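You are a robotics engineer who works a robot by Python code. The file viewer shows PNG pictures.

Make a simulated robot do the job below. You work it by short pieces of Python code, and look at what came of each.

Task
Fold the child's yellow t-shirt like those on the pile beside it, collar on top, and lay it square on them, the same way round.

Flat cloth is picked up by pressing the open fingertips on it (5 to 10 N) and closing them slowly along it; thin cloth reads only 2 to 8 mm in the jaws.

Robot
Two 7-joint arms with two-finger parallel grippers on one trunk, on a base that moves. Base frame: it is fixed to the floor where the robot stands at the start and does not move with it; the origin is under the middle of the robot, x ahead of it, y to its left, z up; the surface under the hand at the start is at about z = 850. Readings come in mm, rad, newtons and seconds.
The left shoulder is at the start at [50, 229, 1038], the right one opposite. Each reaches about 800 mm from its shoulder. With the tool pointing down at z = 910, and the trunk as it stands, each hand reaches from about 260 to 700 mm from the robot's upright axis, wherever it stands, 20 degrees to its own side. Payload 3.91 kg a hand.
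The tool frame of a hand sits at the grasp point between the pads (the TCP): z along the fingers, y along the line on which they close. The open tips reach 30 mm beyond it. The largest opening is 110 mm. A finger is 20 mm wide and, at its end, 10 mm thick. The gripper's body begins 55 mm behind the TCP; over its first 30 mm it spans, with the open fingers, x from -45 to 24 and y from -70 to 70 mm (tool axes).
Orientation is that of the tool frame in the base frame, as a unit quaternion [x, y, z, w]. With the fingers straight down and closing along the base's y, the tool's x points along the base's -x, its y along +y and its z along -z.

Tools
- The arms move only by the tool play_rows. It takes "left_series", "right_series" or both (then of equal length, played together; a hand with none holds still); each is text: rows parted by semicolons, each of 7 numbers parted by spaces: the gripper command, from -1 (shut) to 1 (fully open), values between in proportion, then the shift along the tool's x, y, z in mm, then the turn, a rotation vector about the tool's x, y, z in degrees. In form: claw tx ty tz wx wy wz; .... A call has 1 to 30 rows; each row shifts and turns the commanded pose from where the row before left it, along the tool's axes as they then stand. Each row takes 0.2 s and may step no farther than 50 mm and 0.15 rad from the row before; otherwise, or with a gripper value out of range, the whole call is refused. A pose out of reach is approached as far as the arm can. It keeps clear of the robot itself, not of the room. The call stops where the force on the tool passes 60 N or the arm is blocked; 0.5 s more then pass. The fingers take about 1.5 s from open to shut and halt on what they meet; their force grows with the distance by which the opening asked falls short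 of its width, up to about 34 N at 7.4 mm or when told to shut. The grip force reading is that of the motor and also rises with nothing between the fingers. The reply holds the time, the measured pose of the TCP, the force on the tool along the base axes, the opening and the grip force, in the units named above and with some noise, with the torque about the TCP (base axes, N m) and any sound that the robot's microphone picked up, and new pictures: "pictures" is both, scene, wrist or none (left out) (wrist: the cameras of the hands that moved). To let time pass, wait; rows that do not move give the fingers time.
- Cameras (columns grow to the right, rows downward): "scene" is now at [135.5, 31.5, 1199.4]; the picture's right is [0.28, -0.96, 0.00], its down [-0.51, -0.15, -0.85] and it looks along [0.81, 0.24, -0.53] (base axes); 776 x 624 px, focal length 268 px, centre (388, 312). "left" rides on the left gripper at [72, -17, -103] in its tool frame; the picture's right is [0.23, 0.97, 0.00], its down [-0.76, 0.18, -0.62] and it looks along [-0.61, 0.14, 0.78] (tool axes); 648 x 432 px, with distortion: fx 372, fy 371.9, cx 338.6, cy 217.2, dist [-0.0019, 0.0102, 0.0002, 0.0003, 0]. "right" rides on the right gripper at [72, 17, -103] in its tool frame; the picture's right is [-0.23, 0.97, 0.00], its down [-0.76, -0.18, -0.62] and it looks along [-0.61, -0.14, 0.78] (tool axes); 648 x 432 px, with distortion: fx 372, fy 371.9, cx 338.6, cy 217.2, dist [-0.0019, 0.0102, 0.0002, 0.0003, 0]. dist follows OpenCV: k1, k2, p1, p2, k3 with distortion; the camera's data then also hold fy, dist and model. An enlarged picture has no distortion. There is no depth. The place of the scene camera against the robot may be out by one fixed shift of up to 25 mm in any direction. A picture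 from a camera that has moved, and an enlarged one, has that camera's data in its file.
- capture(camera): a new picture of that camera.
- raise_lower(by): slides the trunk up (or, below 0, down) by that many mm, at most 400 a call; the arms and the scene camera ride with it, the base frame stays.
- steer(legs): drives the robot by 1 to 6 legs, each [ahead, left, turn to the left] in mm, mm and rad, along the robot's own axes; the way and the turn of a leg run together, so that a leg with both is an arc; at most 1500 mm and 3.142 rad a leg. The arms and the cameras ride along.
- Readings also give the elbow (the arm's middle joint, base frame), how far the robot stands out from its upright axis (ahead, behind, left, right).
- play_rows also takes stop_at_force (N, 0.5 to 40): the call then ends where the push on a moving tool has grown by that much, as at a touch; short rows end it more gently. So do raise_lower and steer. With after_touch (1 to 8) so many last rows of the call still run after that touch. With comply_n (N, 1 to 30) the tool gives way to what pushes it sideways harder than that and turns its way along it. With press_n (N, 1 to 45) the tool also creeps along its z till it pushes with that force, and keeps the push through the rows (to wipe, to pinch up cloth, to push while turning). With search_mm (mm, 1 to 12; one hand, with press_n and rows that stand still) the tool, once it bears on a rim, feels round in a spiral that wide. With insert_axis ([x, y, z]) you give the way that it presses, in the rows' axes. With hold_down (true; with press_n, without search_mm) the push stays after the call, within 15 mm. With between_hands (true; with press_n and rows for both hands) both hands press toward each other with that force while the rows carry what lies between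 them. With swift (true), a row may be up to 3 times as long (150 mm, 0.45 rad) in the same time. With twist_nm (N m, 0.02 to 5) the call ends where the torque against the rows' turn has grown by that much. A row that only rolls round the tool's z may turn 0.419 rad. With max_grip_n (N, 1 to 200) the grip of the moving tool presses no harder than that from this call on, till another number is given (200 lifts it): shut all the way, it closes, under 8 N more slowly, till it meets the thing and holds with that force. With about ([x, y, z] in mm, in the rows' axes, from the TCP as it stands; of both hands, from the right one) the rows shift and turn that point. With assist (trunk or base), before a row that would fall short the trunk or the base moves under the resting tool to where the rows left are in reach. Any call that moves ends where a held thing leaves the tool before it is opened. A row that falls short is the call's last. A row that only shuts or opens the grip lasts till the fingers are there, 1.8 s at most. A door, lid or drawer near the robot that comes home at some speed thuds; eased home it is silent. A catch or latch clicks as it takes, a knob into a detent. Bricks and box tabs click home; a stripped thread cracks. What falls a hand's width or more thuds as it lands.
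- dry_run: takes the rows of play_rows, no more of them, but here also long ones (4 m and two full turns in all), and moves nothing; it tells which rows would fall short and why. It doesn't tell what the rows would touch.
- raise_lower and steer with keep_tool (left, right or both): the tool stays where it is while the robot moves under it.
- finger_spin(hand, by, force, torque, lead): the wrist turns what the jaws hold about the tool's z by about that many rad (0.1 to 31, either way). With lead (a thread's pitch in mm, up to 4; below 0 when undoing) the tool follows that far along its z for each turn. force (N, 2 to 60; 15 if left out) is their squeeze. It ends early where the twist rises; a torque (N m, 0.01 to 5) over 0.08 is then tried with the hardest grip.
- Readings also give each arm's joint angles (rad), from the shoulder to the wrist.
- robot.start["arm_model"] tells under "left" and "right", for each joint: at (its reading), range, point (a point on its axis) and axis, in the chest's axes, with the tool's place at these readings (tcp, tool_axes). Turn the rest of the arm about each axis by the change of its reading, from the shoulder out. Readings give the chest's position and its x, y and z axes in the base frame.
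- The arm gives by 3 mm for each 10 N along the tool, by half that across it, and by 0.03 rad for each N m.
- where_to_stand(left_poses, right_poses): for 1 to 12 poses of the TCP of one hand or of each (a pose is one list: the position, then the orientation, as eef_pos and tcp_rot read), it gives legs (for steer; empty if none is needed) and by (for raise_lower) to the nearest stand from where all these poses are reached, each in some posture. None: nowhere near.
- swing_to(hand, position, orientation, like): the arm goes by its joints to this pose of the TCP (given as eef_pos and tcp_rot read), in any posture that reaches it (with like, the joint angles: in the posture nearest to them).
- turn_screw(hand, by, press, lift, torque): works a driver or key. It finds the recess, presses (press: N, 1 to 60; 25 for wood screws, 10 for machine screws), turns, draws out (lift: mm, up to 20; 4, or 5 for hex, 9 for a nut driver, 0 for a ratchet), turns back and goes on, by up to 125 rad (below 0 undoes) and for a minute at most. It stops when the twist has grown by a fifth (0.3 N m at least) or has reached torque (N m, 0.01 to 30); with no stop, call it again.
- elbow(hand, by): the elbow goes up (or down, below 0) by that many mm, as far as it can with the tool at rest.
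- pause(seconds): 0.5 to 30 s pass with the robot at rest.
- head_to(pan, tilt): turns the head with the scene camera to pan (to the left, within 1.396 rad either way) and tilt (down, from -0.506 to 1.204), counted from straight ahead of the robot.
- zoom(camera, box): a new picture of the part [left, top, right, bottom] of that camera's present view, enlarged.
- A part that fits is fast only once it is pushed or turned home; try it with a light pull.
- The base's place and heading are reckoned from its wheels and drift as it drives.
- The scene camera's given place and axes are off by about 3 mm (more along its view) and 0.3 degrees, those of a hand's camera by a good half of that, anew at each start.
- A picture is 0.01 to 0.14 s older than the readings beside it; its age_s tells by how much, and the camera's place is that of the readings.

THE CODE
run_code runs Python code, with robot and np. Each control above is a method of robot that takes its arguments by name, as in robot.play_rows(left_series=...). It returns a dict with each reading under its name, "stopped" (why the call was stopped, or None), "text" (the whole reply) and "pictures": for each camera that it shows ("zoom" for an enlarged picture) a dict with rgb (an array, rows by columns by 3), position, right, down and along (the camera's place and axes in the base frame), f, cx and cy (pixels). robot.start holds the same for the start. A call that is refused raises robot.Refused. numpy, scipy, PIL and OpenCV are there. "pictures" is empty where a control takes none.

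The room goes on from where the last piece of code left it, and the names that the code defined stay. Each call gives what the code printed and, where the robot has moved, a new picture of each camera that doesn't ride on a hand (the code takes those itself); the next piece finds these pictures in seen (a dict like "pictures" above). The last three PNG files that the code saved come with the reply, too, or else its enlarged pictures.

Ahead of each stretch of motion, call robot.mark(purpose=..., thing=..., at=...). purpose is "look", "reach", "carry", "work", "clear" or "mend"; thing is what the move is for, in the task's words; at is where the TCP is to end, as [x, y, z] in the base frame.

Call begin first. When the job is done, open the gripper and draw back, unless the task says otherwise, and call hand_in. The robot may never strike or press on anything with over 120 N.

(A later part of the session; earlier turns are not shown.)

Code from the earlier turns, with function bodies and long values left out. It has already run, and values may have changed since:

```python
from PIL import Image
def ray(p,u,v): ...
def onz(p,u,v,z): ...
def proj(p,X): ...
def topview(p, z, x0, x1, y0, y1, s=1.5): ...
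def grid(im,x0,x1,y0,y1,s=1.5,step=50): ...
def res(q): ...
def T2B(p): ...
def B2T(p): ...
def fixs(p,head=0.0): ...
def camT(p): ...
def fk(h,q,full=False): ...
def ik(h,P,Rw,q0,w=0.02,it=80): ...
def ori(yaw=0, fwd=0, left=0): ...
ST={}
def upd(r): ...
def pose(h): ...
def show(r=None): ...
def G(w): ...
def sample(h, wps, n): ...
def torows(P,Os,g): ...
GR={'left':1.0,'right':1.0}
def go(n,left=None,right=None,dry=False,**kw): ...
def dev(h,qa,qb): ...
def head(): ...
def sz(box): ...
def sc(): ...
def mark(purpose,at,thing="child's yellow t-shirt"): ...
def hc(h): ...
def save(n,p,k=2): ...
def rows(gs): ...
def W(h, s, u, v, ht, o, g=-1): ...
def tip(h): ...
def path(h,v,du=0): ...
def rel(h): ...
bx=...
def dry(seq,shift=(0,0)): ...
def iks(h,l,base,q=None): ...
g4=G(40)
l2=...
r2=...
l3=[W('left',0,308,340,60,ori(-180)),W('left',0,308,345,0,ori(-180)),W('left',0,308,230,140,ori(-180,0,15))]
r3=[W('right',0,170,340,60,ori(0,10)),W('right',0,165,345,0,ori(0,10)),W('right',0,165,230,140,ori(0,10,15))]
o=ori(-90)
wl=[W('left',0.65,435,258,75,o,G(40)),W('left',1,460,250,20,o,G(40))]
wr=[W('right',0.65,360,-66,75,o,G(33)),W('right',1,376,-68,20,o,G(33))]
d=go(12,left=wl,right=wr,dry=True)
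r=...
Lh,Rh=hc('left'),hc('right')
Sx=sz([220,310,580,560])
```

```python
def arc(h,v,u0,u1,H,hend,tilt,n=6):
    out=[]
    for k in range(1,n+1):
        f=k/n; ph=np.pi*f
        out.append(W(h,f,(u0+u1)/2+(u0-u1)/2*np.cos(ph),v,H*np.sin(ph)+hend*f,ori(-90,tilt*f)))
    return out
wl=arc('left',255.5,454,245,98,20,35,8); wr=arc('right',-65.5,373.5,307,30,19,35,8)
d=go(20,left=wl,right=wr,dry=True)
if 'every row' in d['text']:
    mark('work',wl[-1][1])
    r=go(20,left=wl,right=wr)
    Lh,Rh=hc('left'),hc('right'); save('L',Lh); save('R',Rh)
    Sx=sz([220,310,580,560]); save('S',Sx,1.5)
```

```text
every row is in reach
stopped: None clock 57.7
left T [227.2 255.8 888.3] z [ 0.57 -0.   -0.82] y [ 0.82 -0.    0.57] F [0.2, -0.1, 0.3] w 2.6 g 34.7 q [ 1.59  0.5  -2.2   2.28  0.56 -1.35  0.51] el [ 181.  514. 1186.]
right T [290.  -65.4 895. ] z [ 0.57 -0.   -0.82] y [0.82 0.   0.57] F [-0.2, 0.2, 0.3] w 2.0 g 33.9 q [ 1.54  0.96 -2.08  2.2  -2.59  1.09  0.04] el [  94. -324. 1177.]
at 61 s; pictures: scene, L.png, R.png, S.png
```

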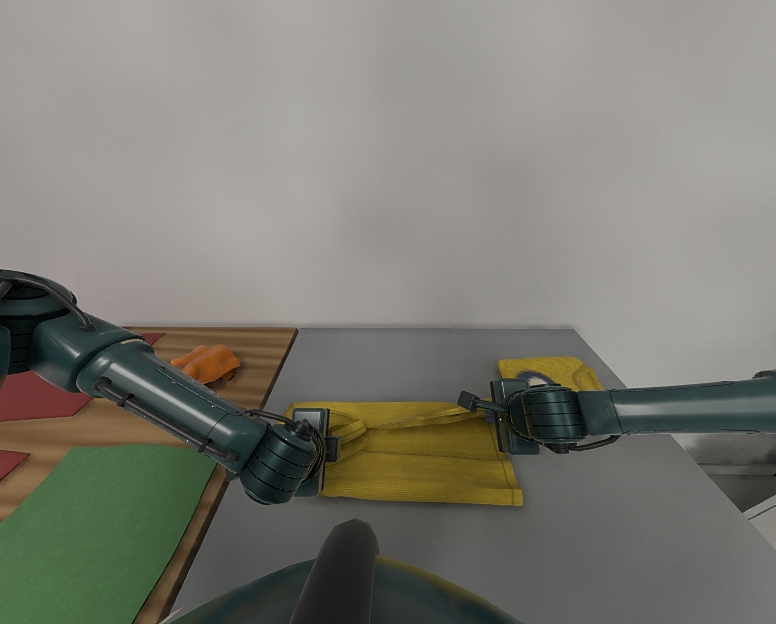

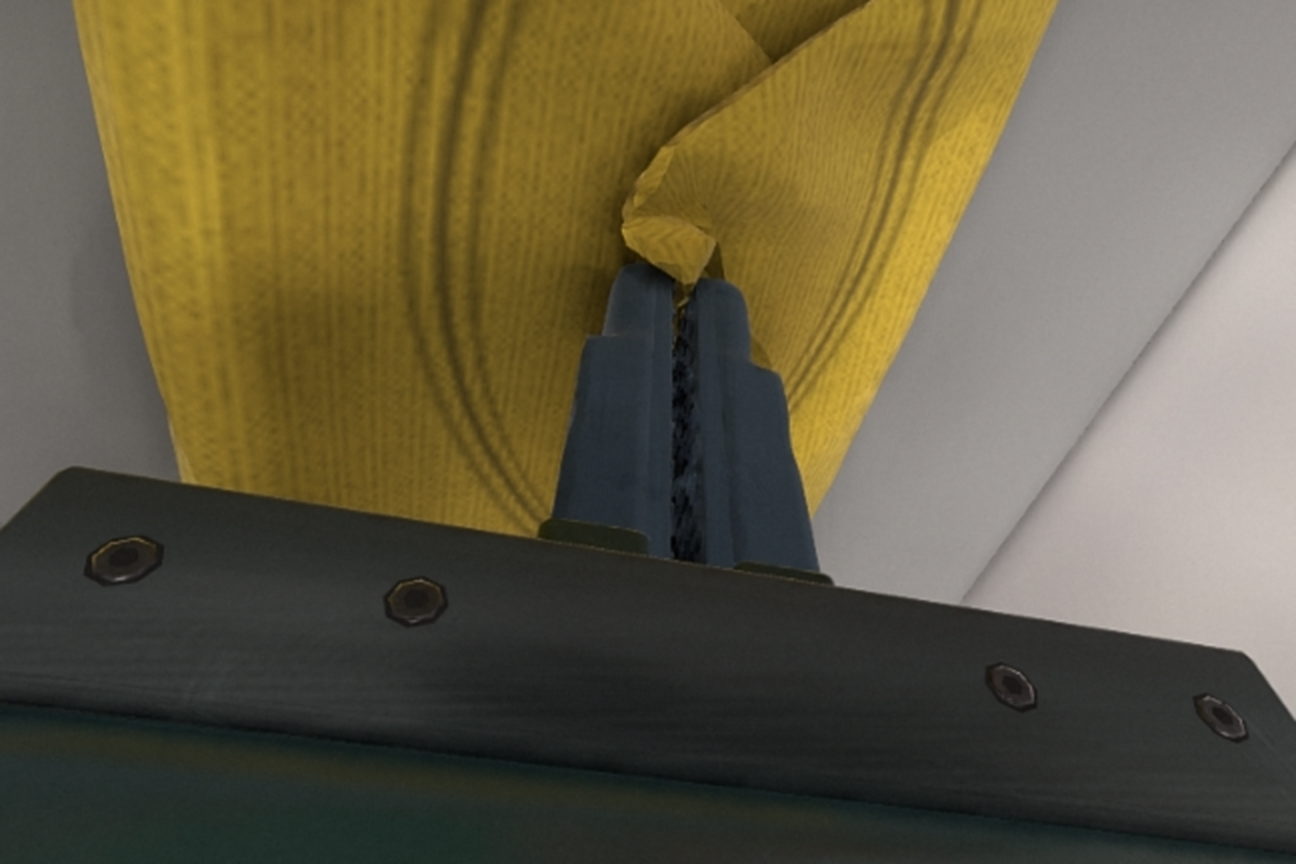

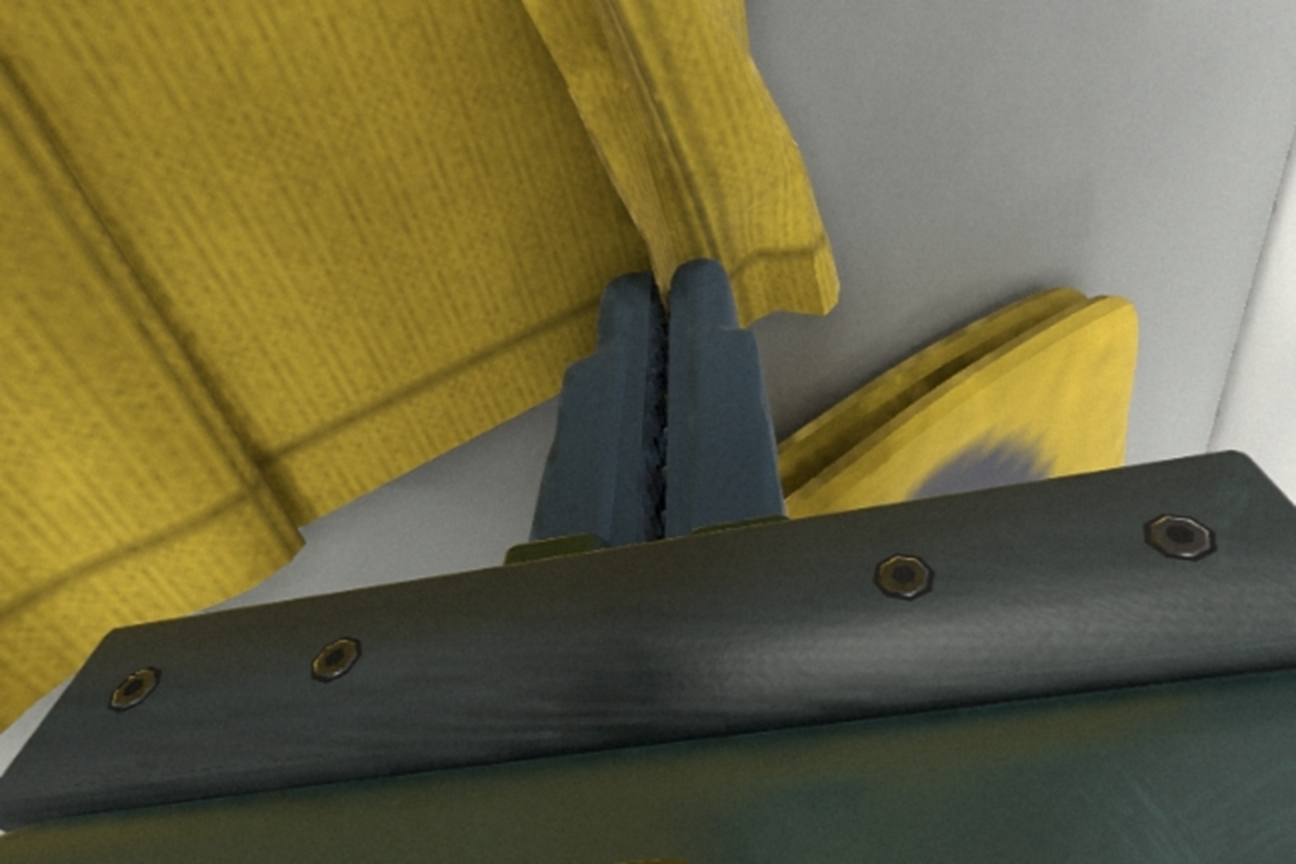

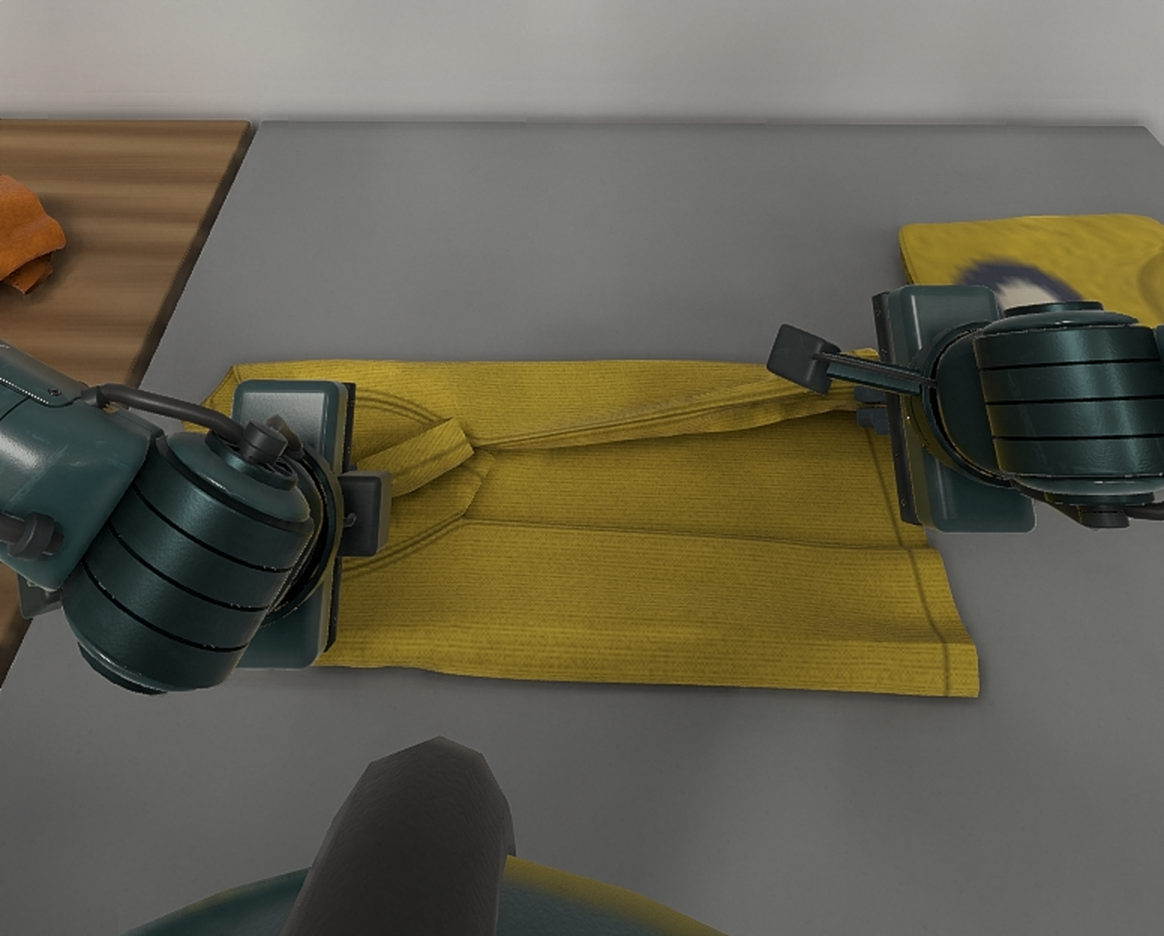

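```python
Image.fromarray(grid(topview(Sx,858,*bx,s=2.2),*bx,s=2.2,step=25)).save('top.png')
Sy=sz([330,375,530,470]); save('S',Sy,2)
br=(200,420,-130,90)
Image.fromarray(grid(topview(Rh,864,*br,s=4),*br,s=4,step=25)).save('R.png')
print(ST['chest position'],tip('left'),tip('right'))
```

```text
[331.6, 131.8, 1192.2] [244.29765915 255.77970038  15.95485212] [307.17169184 -65.48214209  15.80698598]
at 65 s; pictures: top.png, S.png, R.png
```

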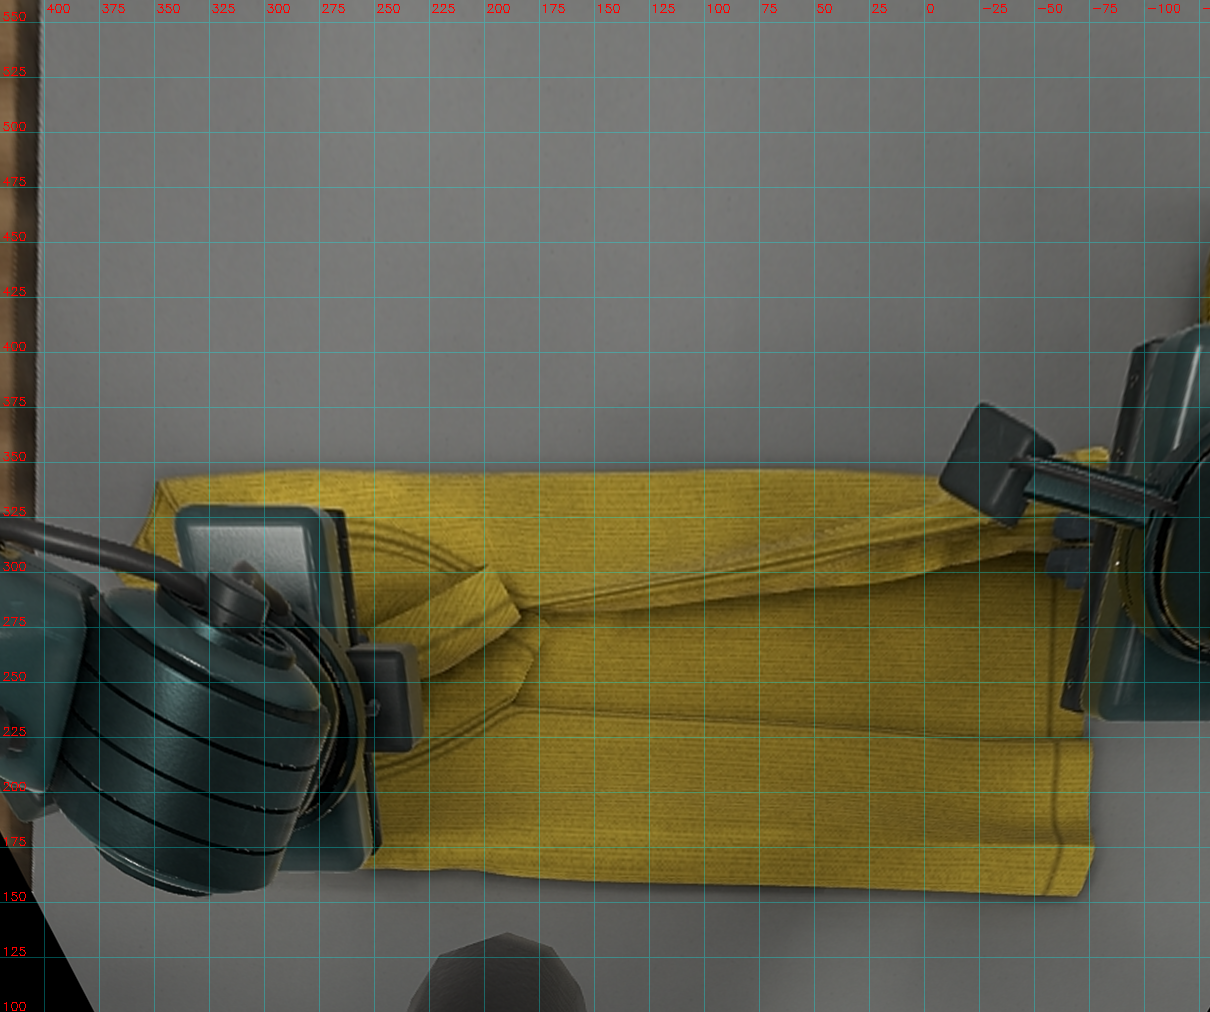

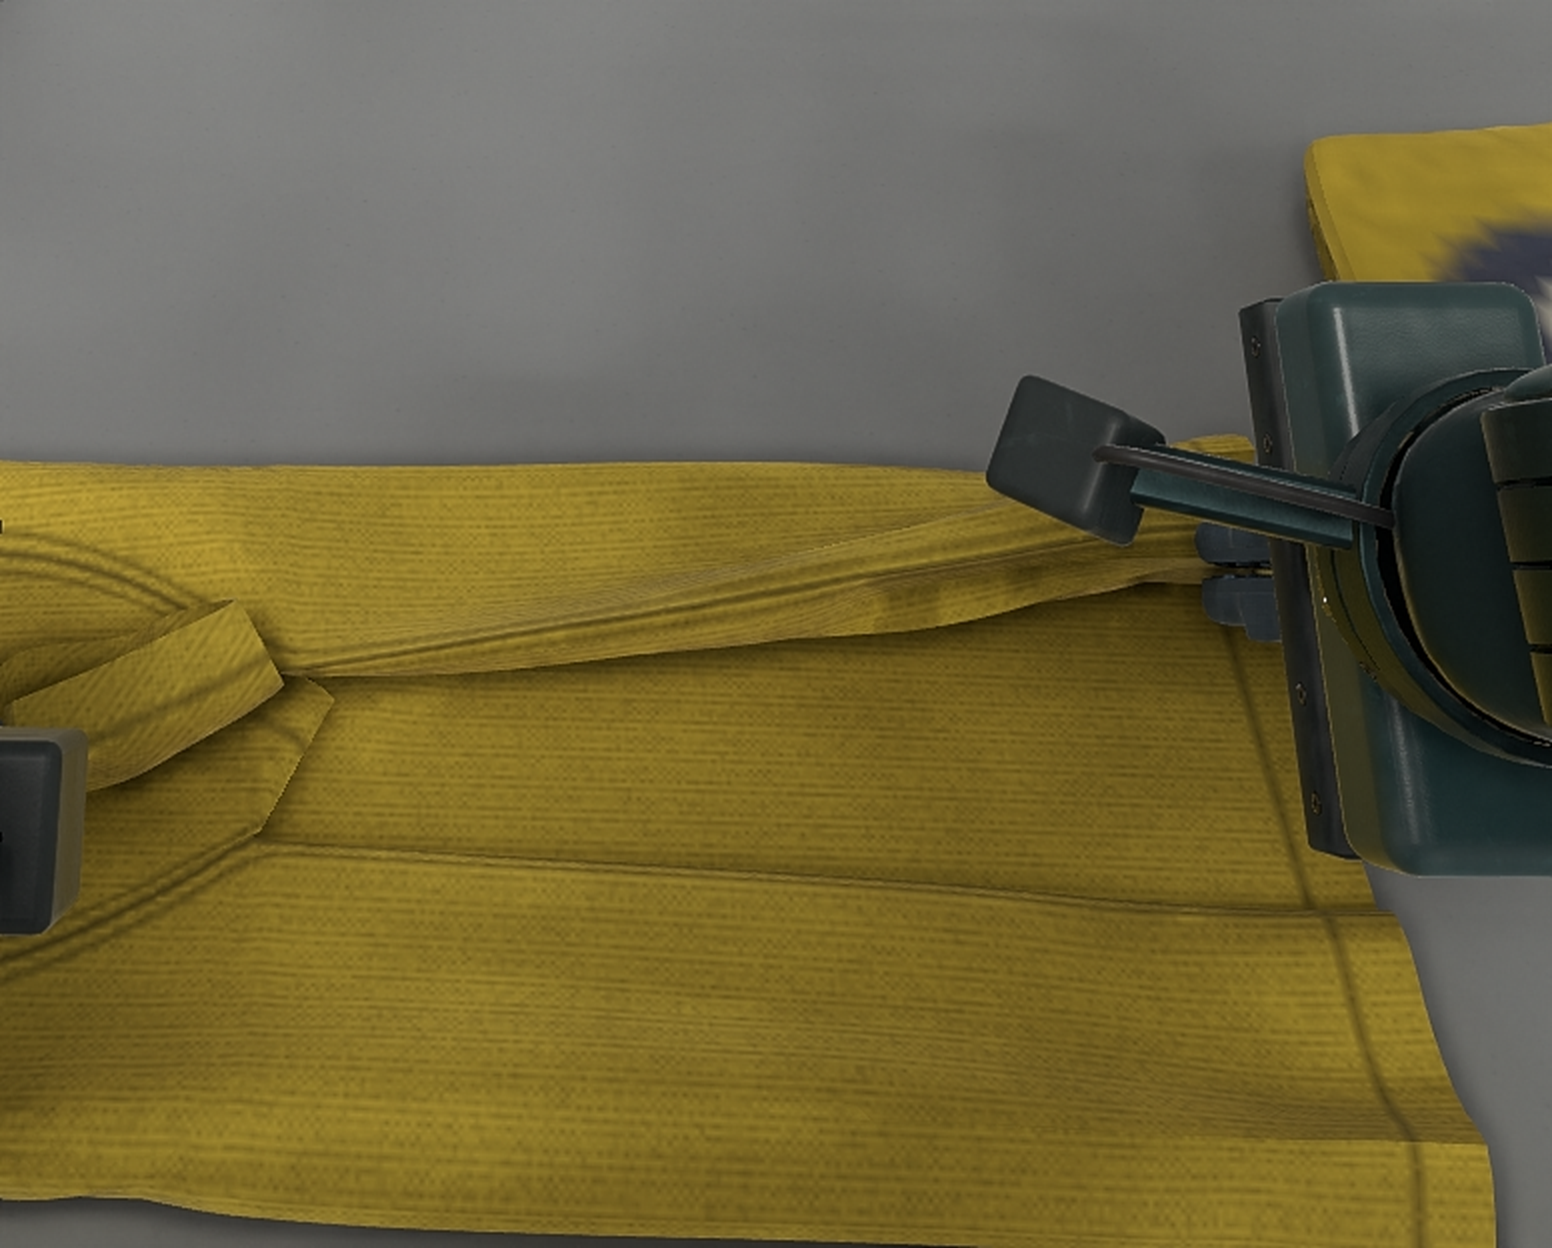

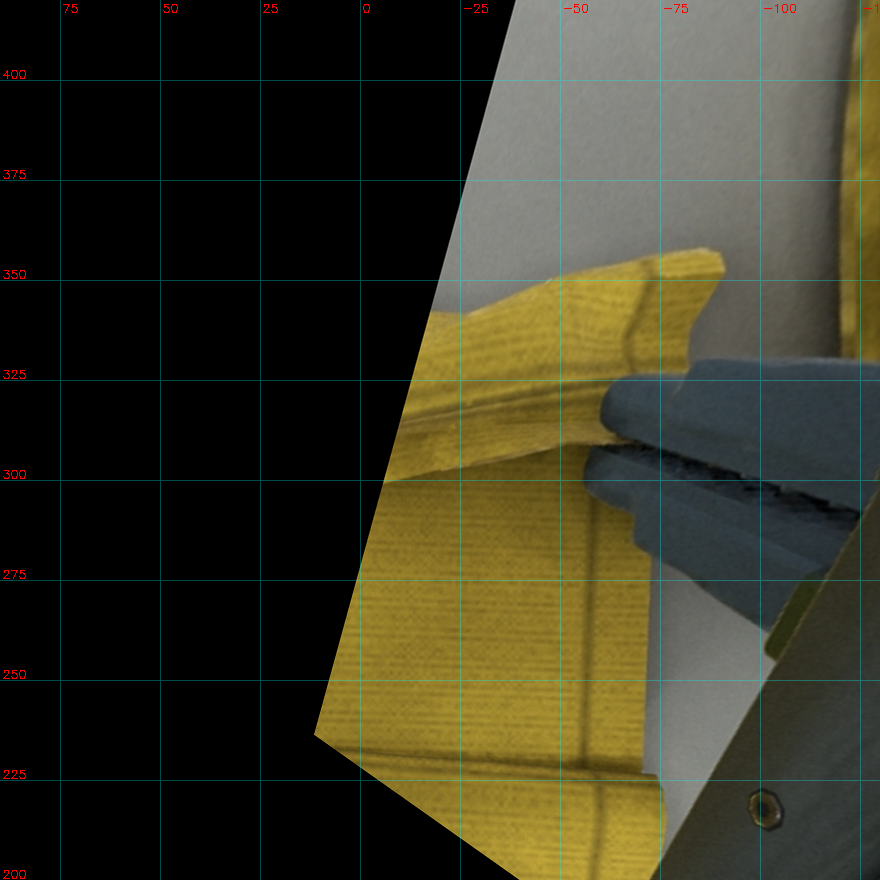

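```python
mark('work',(268,-65,898))
r=go(5,left=[W('left',1,241,255.5,21,ori(-90,38))],right=[W('right',1,285,-65,20,ori(-90,38))])
wl=[W('left',0.35,239,255.5,27,ori(-90,38),G(24)),W('left',0.62,220,258,55,ori(-90,30),G(32)),W('left',1,235,300,135,ori(-115,10),G(36))]
wr=[W('right',0.35,283,-65,25,ori(-90,38),G(24)),W('right',0.62,264,-65,53,ori(-90,30),G(32)),W('right',1,230,-45,135,ori(-65,10),G(36))]
d=go(13,left=wl,right=wr,dry=True)
if 'every row' in d['text']:
    mark('clear',wl[-1][1])
    r=go(13,left=wl,right=wr)
    Lh,Rh=hc('left'),hc('right'); save('R',Rh)
    Sx=sz([220,330,580,560]); save('S',Sx,1.5)
    Image.fromarray(grid(topview(Sx,858,*bx,s=2.2),*bx,s=2.2,step=25)).save('top.png')
```

```text
stopped: None clock 67.1
left T [223.1 255.2 893. ] z [ 0.62  0.01 -0.79] y [ 0.79 -0.    0.62] F [0.1, 0.0, -0.3] w 2.6 g 34.0 q [ 1.58  0.48 -2.2   2.31  0.49 -1.43  0.56] el [ 183.  509. 1182.]
right T [266.2 -65.1 898. ] z [ 0.61 -0.   -0.79] y [ 0.79 -0.    0.61] F [-0.5, 0.2, 0.4] w 2.0 g 34.1 q [ 1.5   1.   -2.09  2.3  -2.72  1.16  0.12] el [  83. -331. 1170.]
every row is in reach
stopped: None clock 70.8
left T [ 230.3  299.9 1011.8] z [ 0.17 -0.   -0.99] y [ 0.89 -0.43  0.15] F [0.4, 0.1, -0.1] w 36.0 g 0.0 q [ 2.    0.76 -2.01  2.22  1.56 -1.25 -0.59] el [ 121.  579. 1282.]
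right T [ 224.8  -44.2 1019.3] z [ 0.17 -0.   -0.99] y [0.89 0.43 0.15] F [-0.4, -0.5, -0.3] w 34.5 g 0.1 q [ 1.94  0.96 -1.92  2.28 -1.61  1.36 -0.7 ] el [  87. -321. 1255.]
at 71 s; pictures: scene, R.png, S.png, top.png
```

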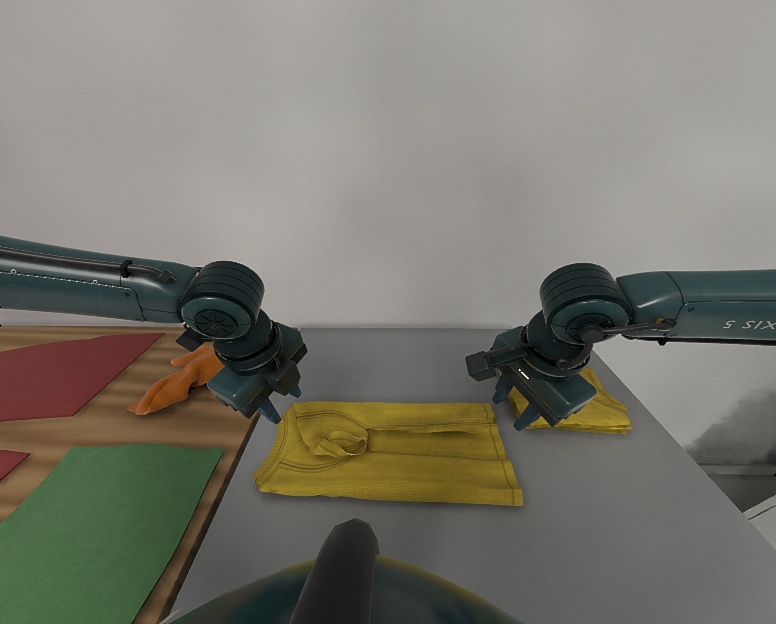

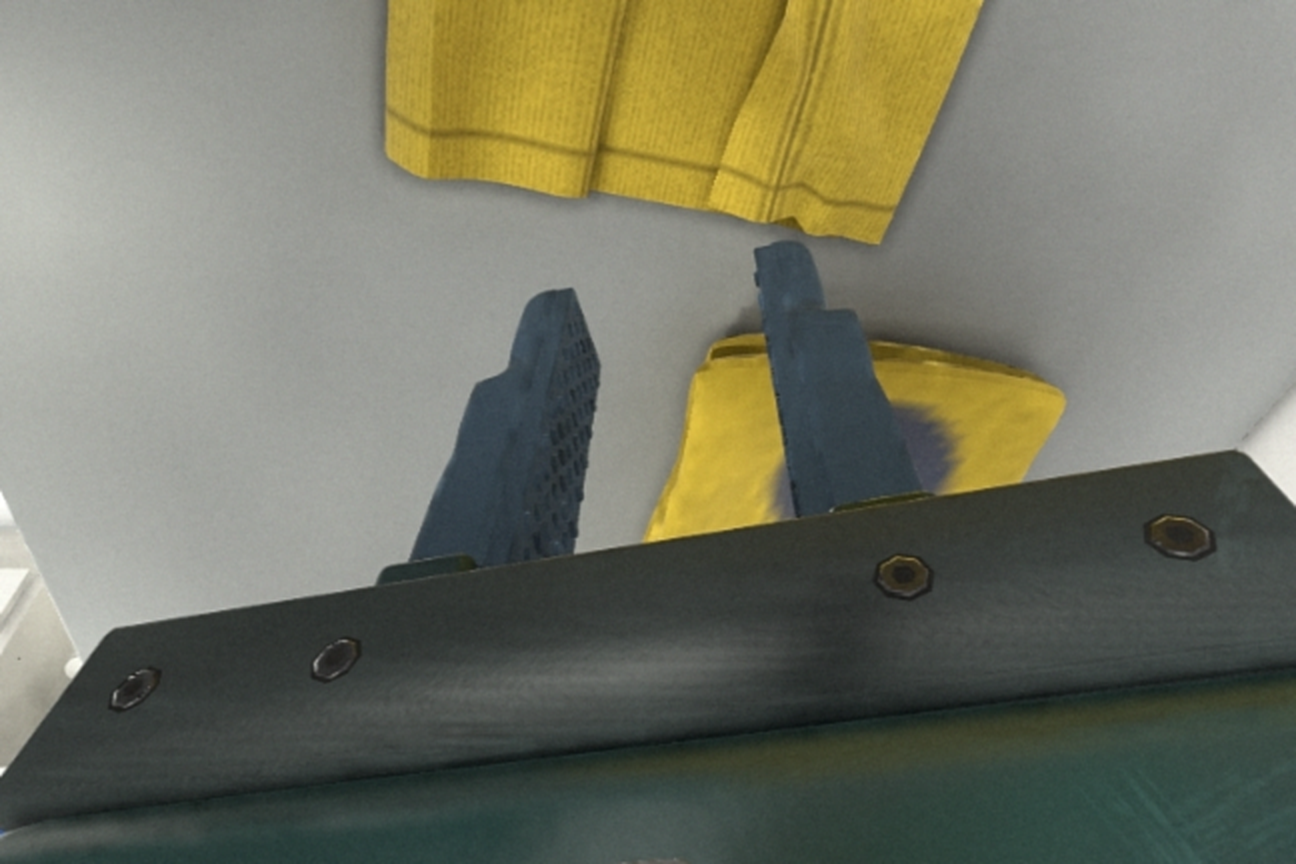

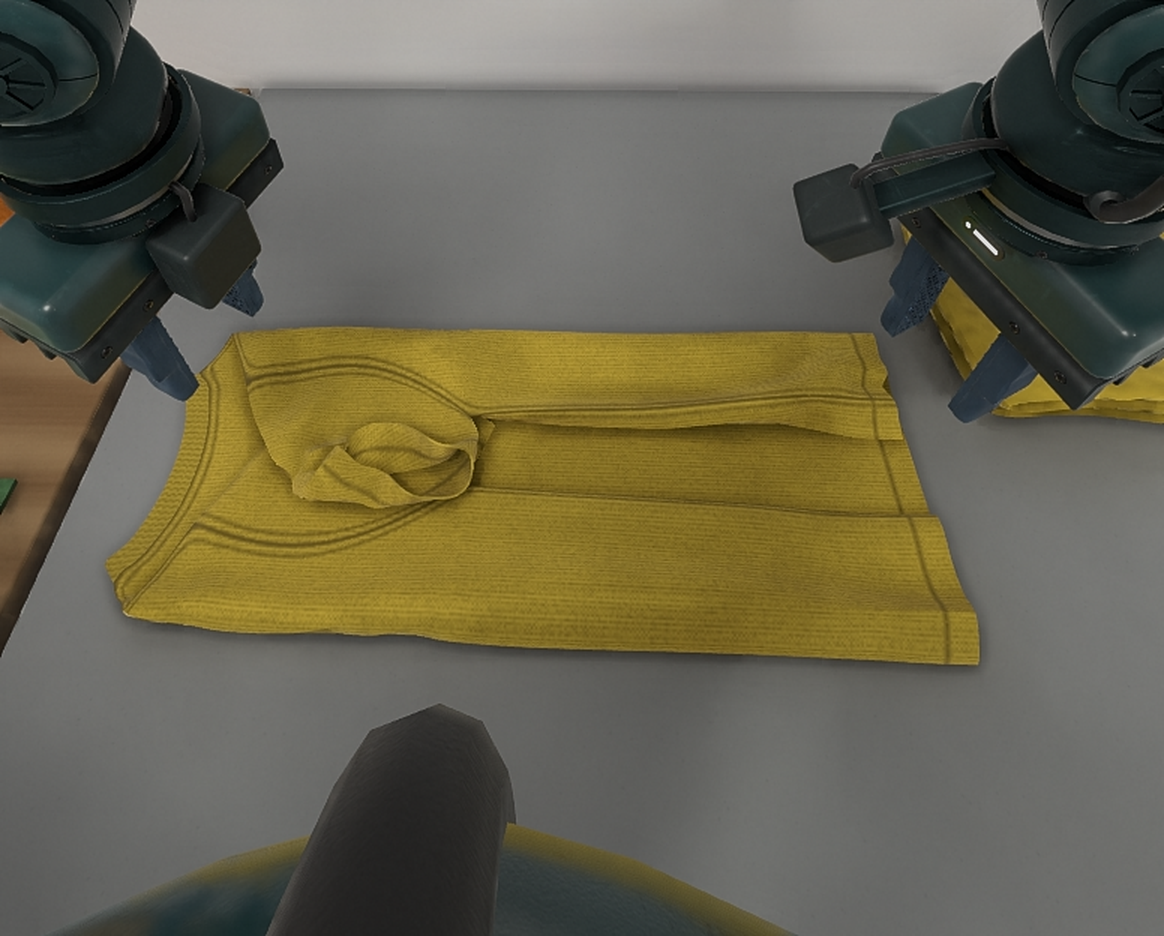

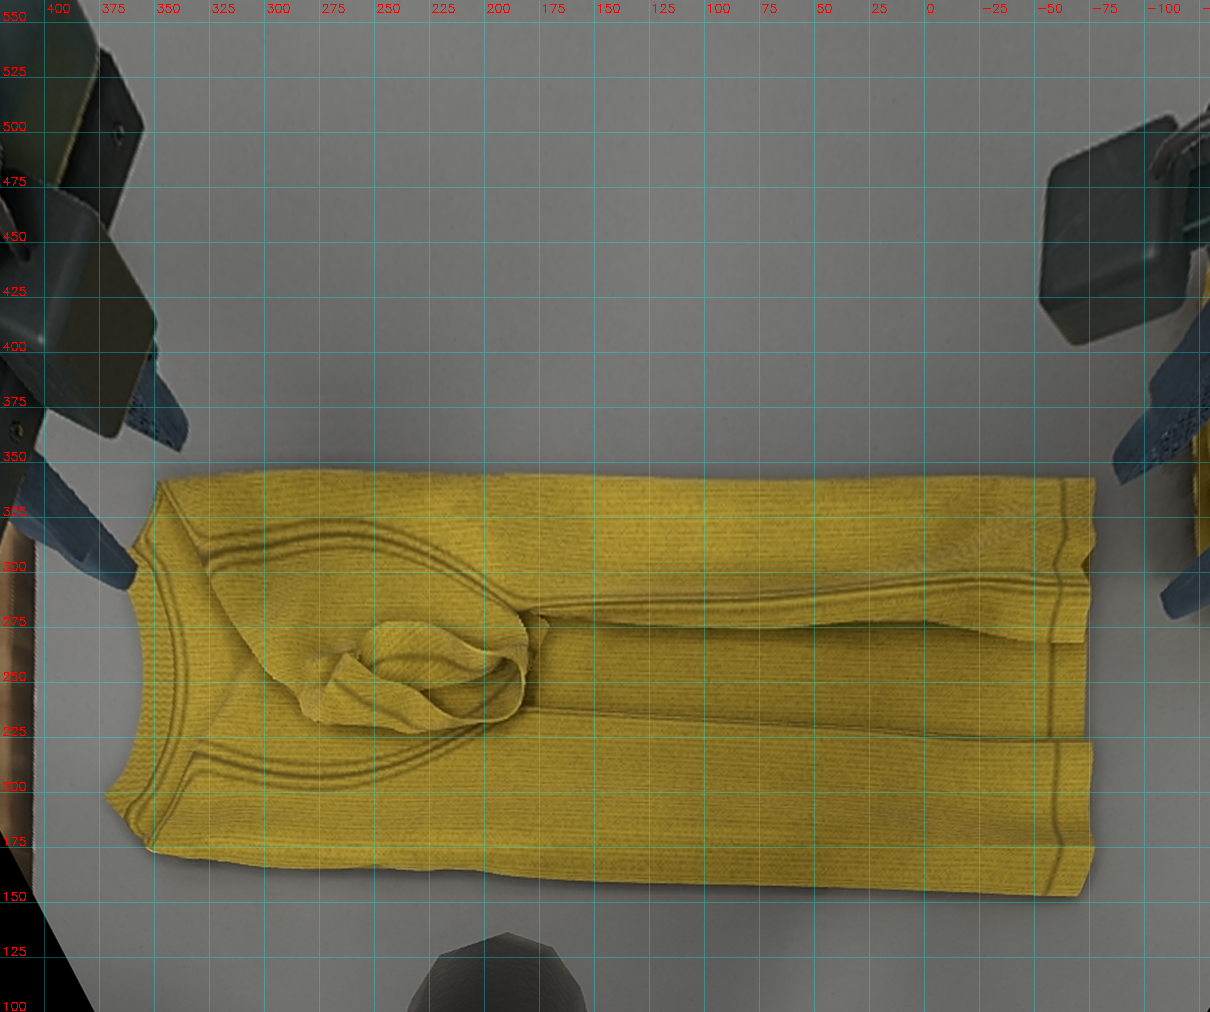

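```python
Lh=hc('left'); save('L',Lh)
Sy=sz([280,395,400,485]); save('S',Sy,2)
Lz=camT(robot.zoom(camera='left',box=[180,0,460,200])['pictures']['zoom']); save('Lz',Lz,2)
```

```text
at 71 s; pictures: L.png, S.png, Lz.png
```

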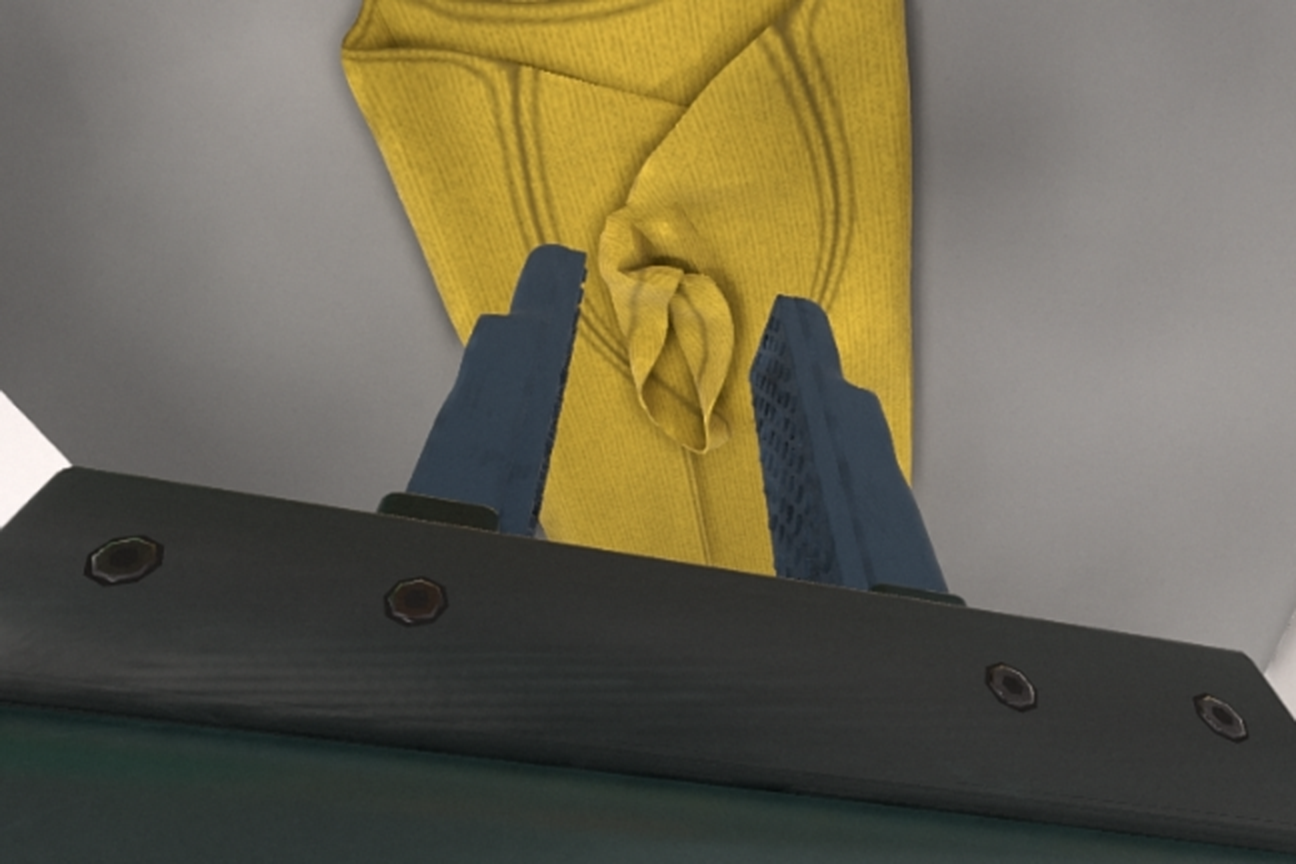

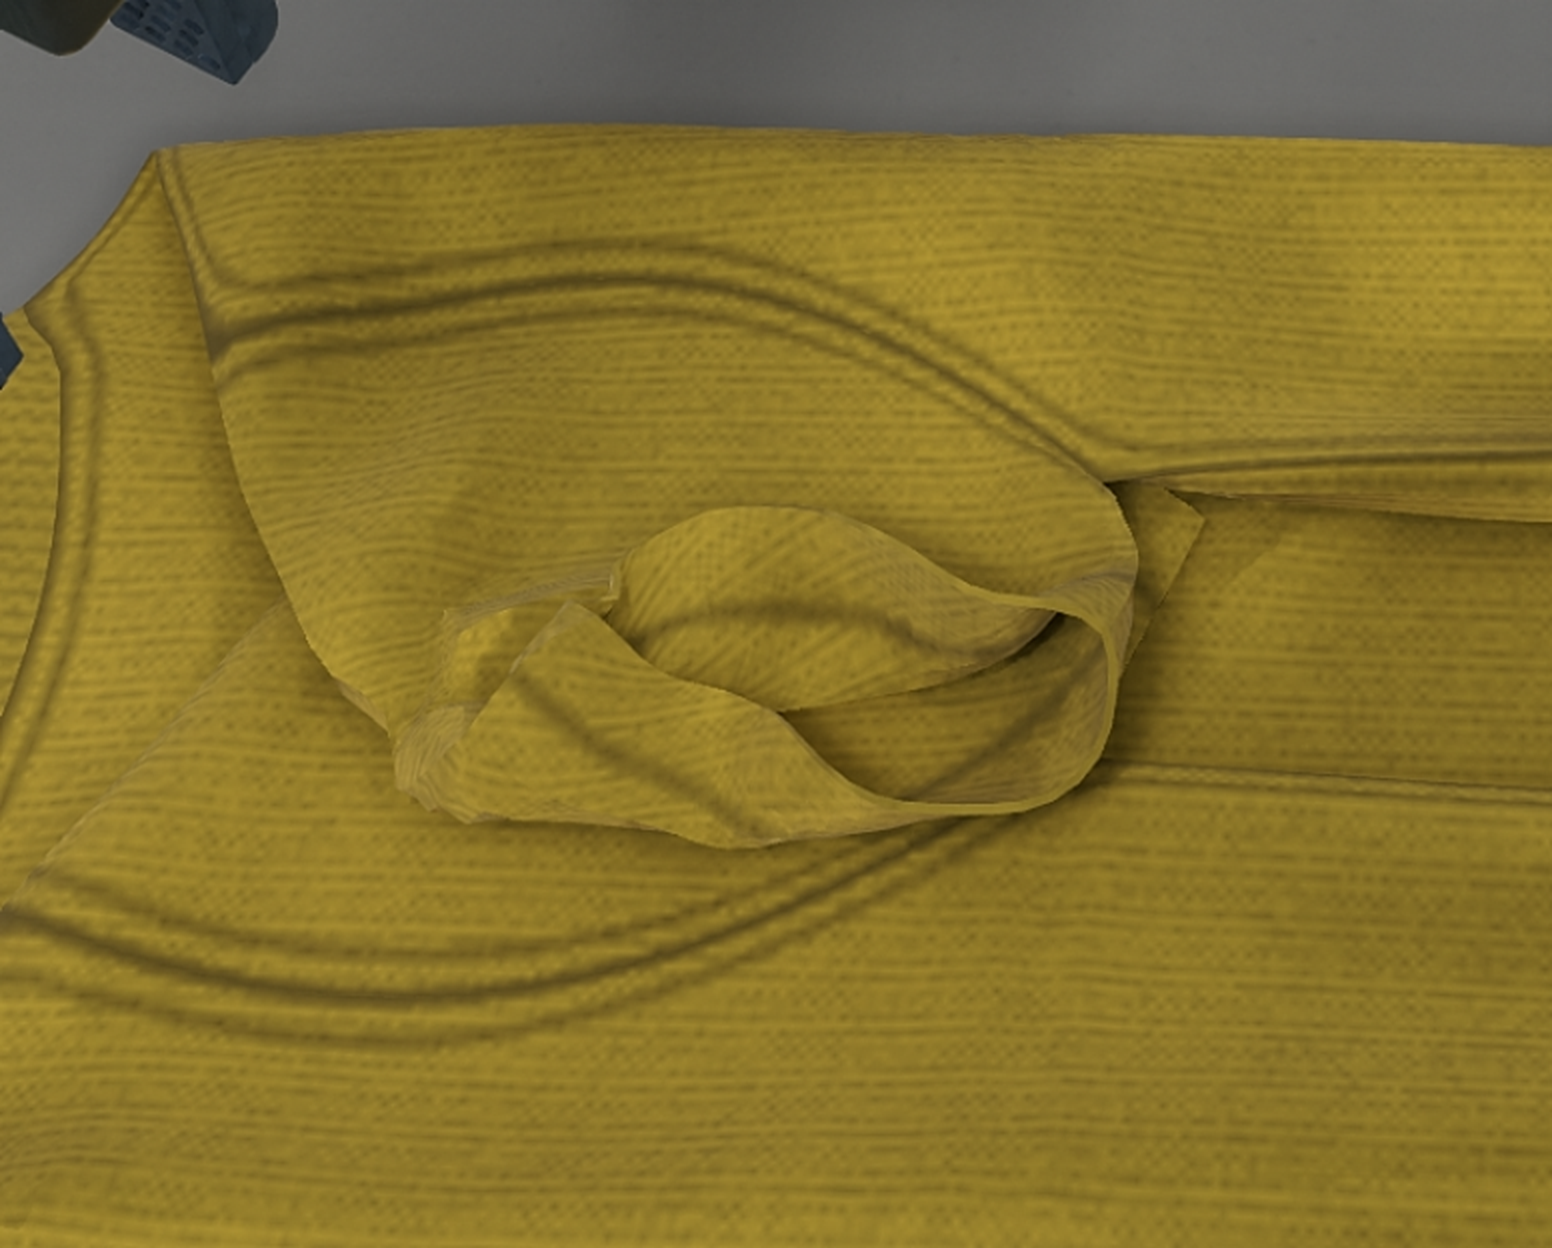

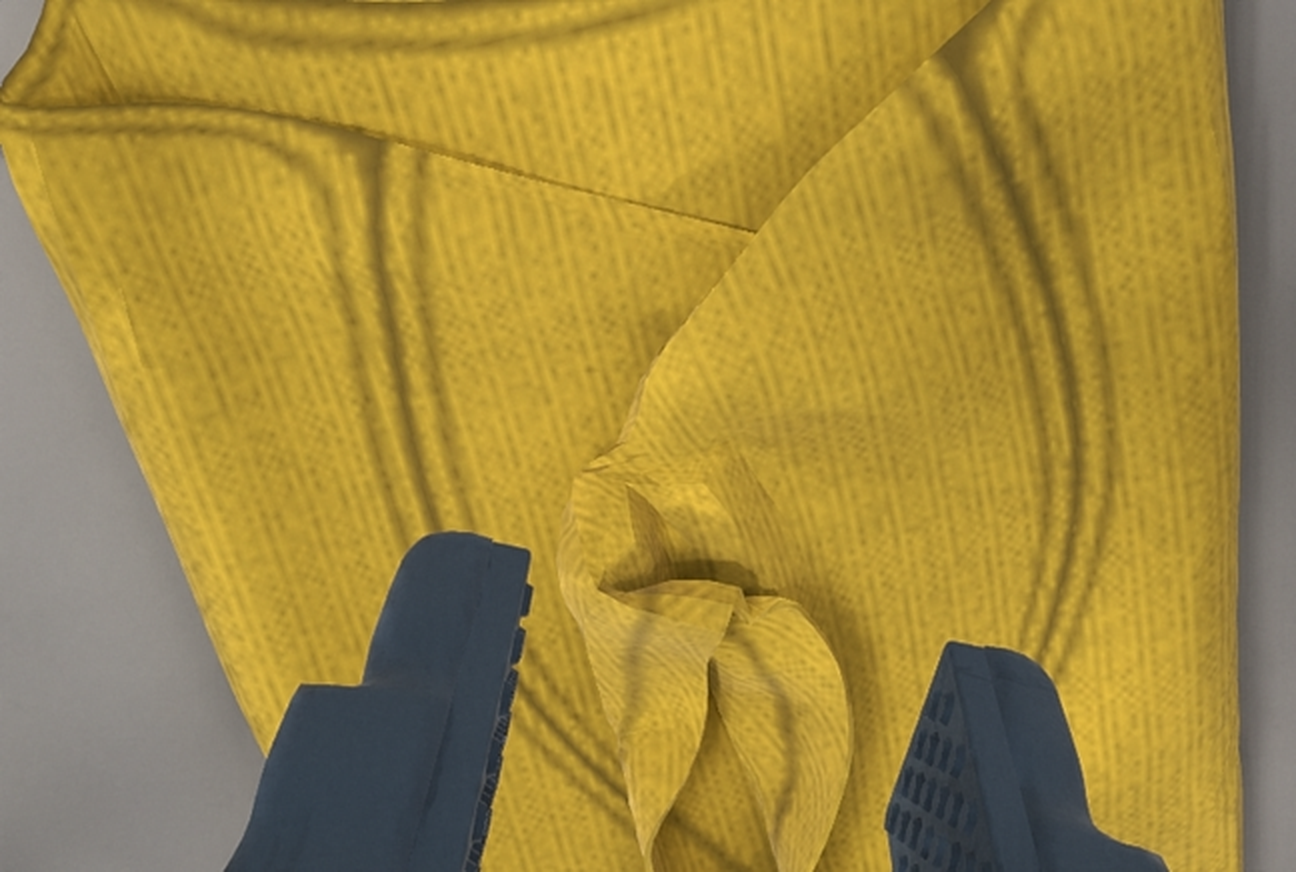

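```python
def tri(*obs):
    A=np.zeros((3,3)); b=np.zeros(3)
    for p,u,v in obs:
        d=ray(p,u,v); d/=np.linalg.norm(d); M=np.eye(3)-np.outer(d,d); A+=M; b+=M@p['position']
    X=np.linalg.solve(A,b)
    e=[np.linalg.norm(np.cross(X-p['position'],ray(p,u,v)/np.linalg.norm(ray(p,u,v)))) for p,u,v in obs]
    return X.round(1),np.round(e,1)
print('cuff corner',tri((Sy,284,302),(Lz,371,295)))
print('cross of sleeves',tri((Sy,144,301),(Lz,378,116)))
print('armhole top 2',tri((Sy,107,178),(Lz,472,24)))
print('armhole top 1',tri((Sy,2,457),(Lz,188,70)))
print('kink',tri((Sy,200,385),(Lz,288,238)))
print('near shoulder',tri((Sx,125/1.5,613/1.5),(Lh,342/2,48/2)))
print('cuff inner',tri((Sy,555,325),(Lh,705/2,451/2)))
```

```text
cuff corner (array([246.7, 257.9, 880.9]), array([1.8, 1.8]))
cross of sleeves (array([261.5, 304.3, 858.3]), array([0.5, 0.5]))
armhole top 2 (array([292.2, 323.1, 869.9]), array([2.4, 2.4]))
armhole top 1 (array([212.3, 329.8, 864.8]), array([2.1, 2.1]))
kink (array([227. , 278.9, 872.7]), array([2.8, 2.8]))
near shoulder (array([167.2, 346.9, 871.8]), array([1.4, 1.4]))
cuff inner (array([238.6, 180.8, 884.6]), array([1.3, 1.3]))
at 71 s; pictures: none, as the robot has not moved
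```

```python
o8=ori(-180); g=G(16)
wa=[W('left',0.6,292,255,60,ori(-165,3),G(20)),W('left',1,294,243,15,o8,g)]
mark('mend',wa[-1][1])
r=go(11,left=wa)
wb=[W('left',0.45,240,243,13,o8,g),W('left',0.72,200,245,16,o8,g),W('left',0.86,192,250,40,o8,g),W('left',1,215,275,85,o8,G(22))]
mark('mend',(200,245,894))
r=go(14,left=wb)
Lh=hc('left'); save('L',Lh)
Sx=sz([220,330,580,560]); save('S',Sx,1.5)
```

```text
stopped: None clock 73.4
left T [294.7 244.2 892.6] z [ 0.01  0.   -1.  ] y [-0. -1. -0.] F [0.3, 0.1, 0.3] w 16.5 g 0.0 q [ 1.67  0.44 -2.05  1.72  1.59 -1.13 -1.89] el [ 189.  494. 1211.]
right T [ 224.8  -44.4 1018.8] z [ 0.17 -0.   -0.98] y [0.89 0.42 0.16] F [-0.1, -0.1, 0.1] w 34.5 g 0.1 q [ 1.93  0.96 -1.92  2.28 -1.62  1.35 -0.7 ] el [  87. -321. 1255.]
stopped: None clock 76.7
left T [214.7 274.1 963.4] z [ 0.  0. -1.] y [ 0. -1.  0.] F [0.4, 0.1, -0.3] w 22.6 g 0.1 q [ 1.86  0.64 -2.03  2.12  1.62 -1.21 -1.72] el [ 152.  549. 1258.]
right T [ 224.8  -44.8 1018.6] z [ 0.17 -0.   -0.98] y [0.89 0.42 0.16] F [-0.2, 0.2, 0.1] w 34.5 g 0.1 q [ 1.93  0.96 -1.92  2.28 -1.62  1.35 -0.7 ] el [  87. -321. 1255.]
at 77 s; pictures: scene, L.png, S.png
```

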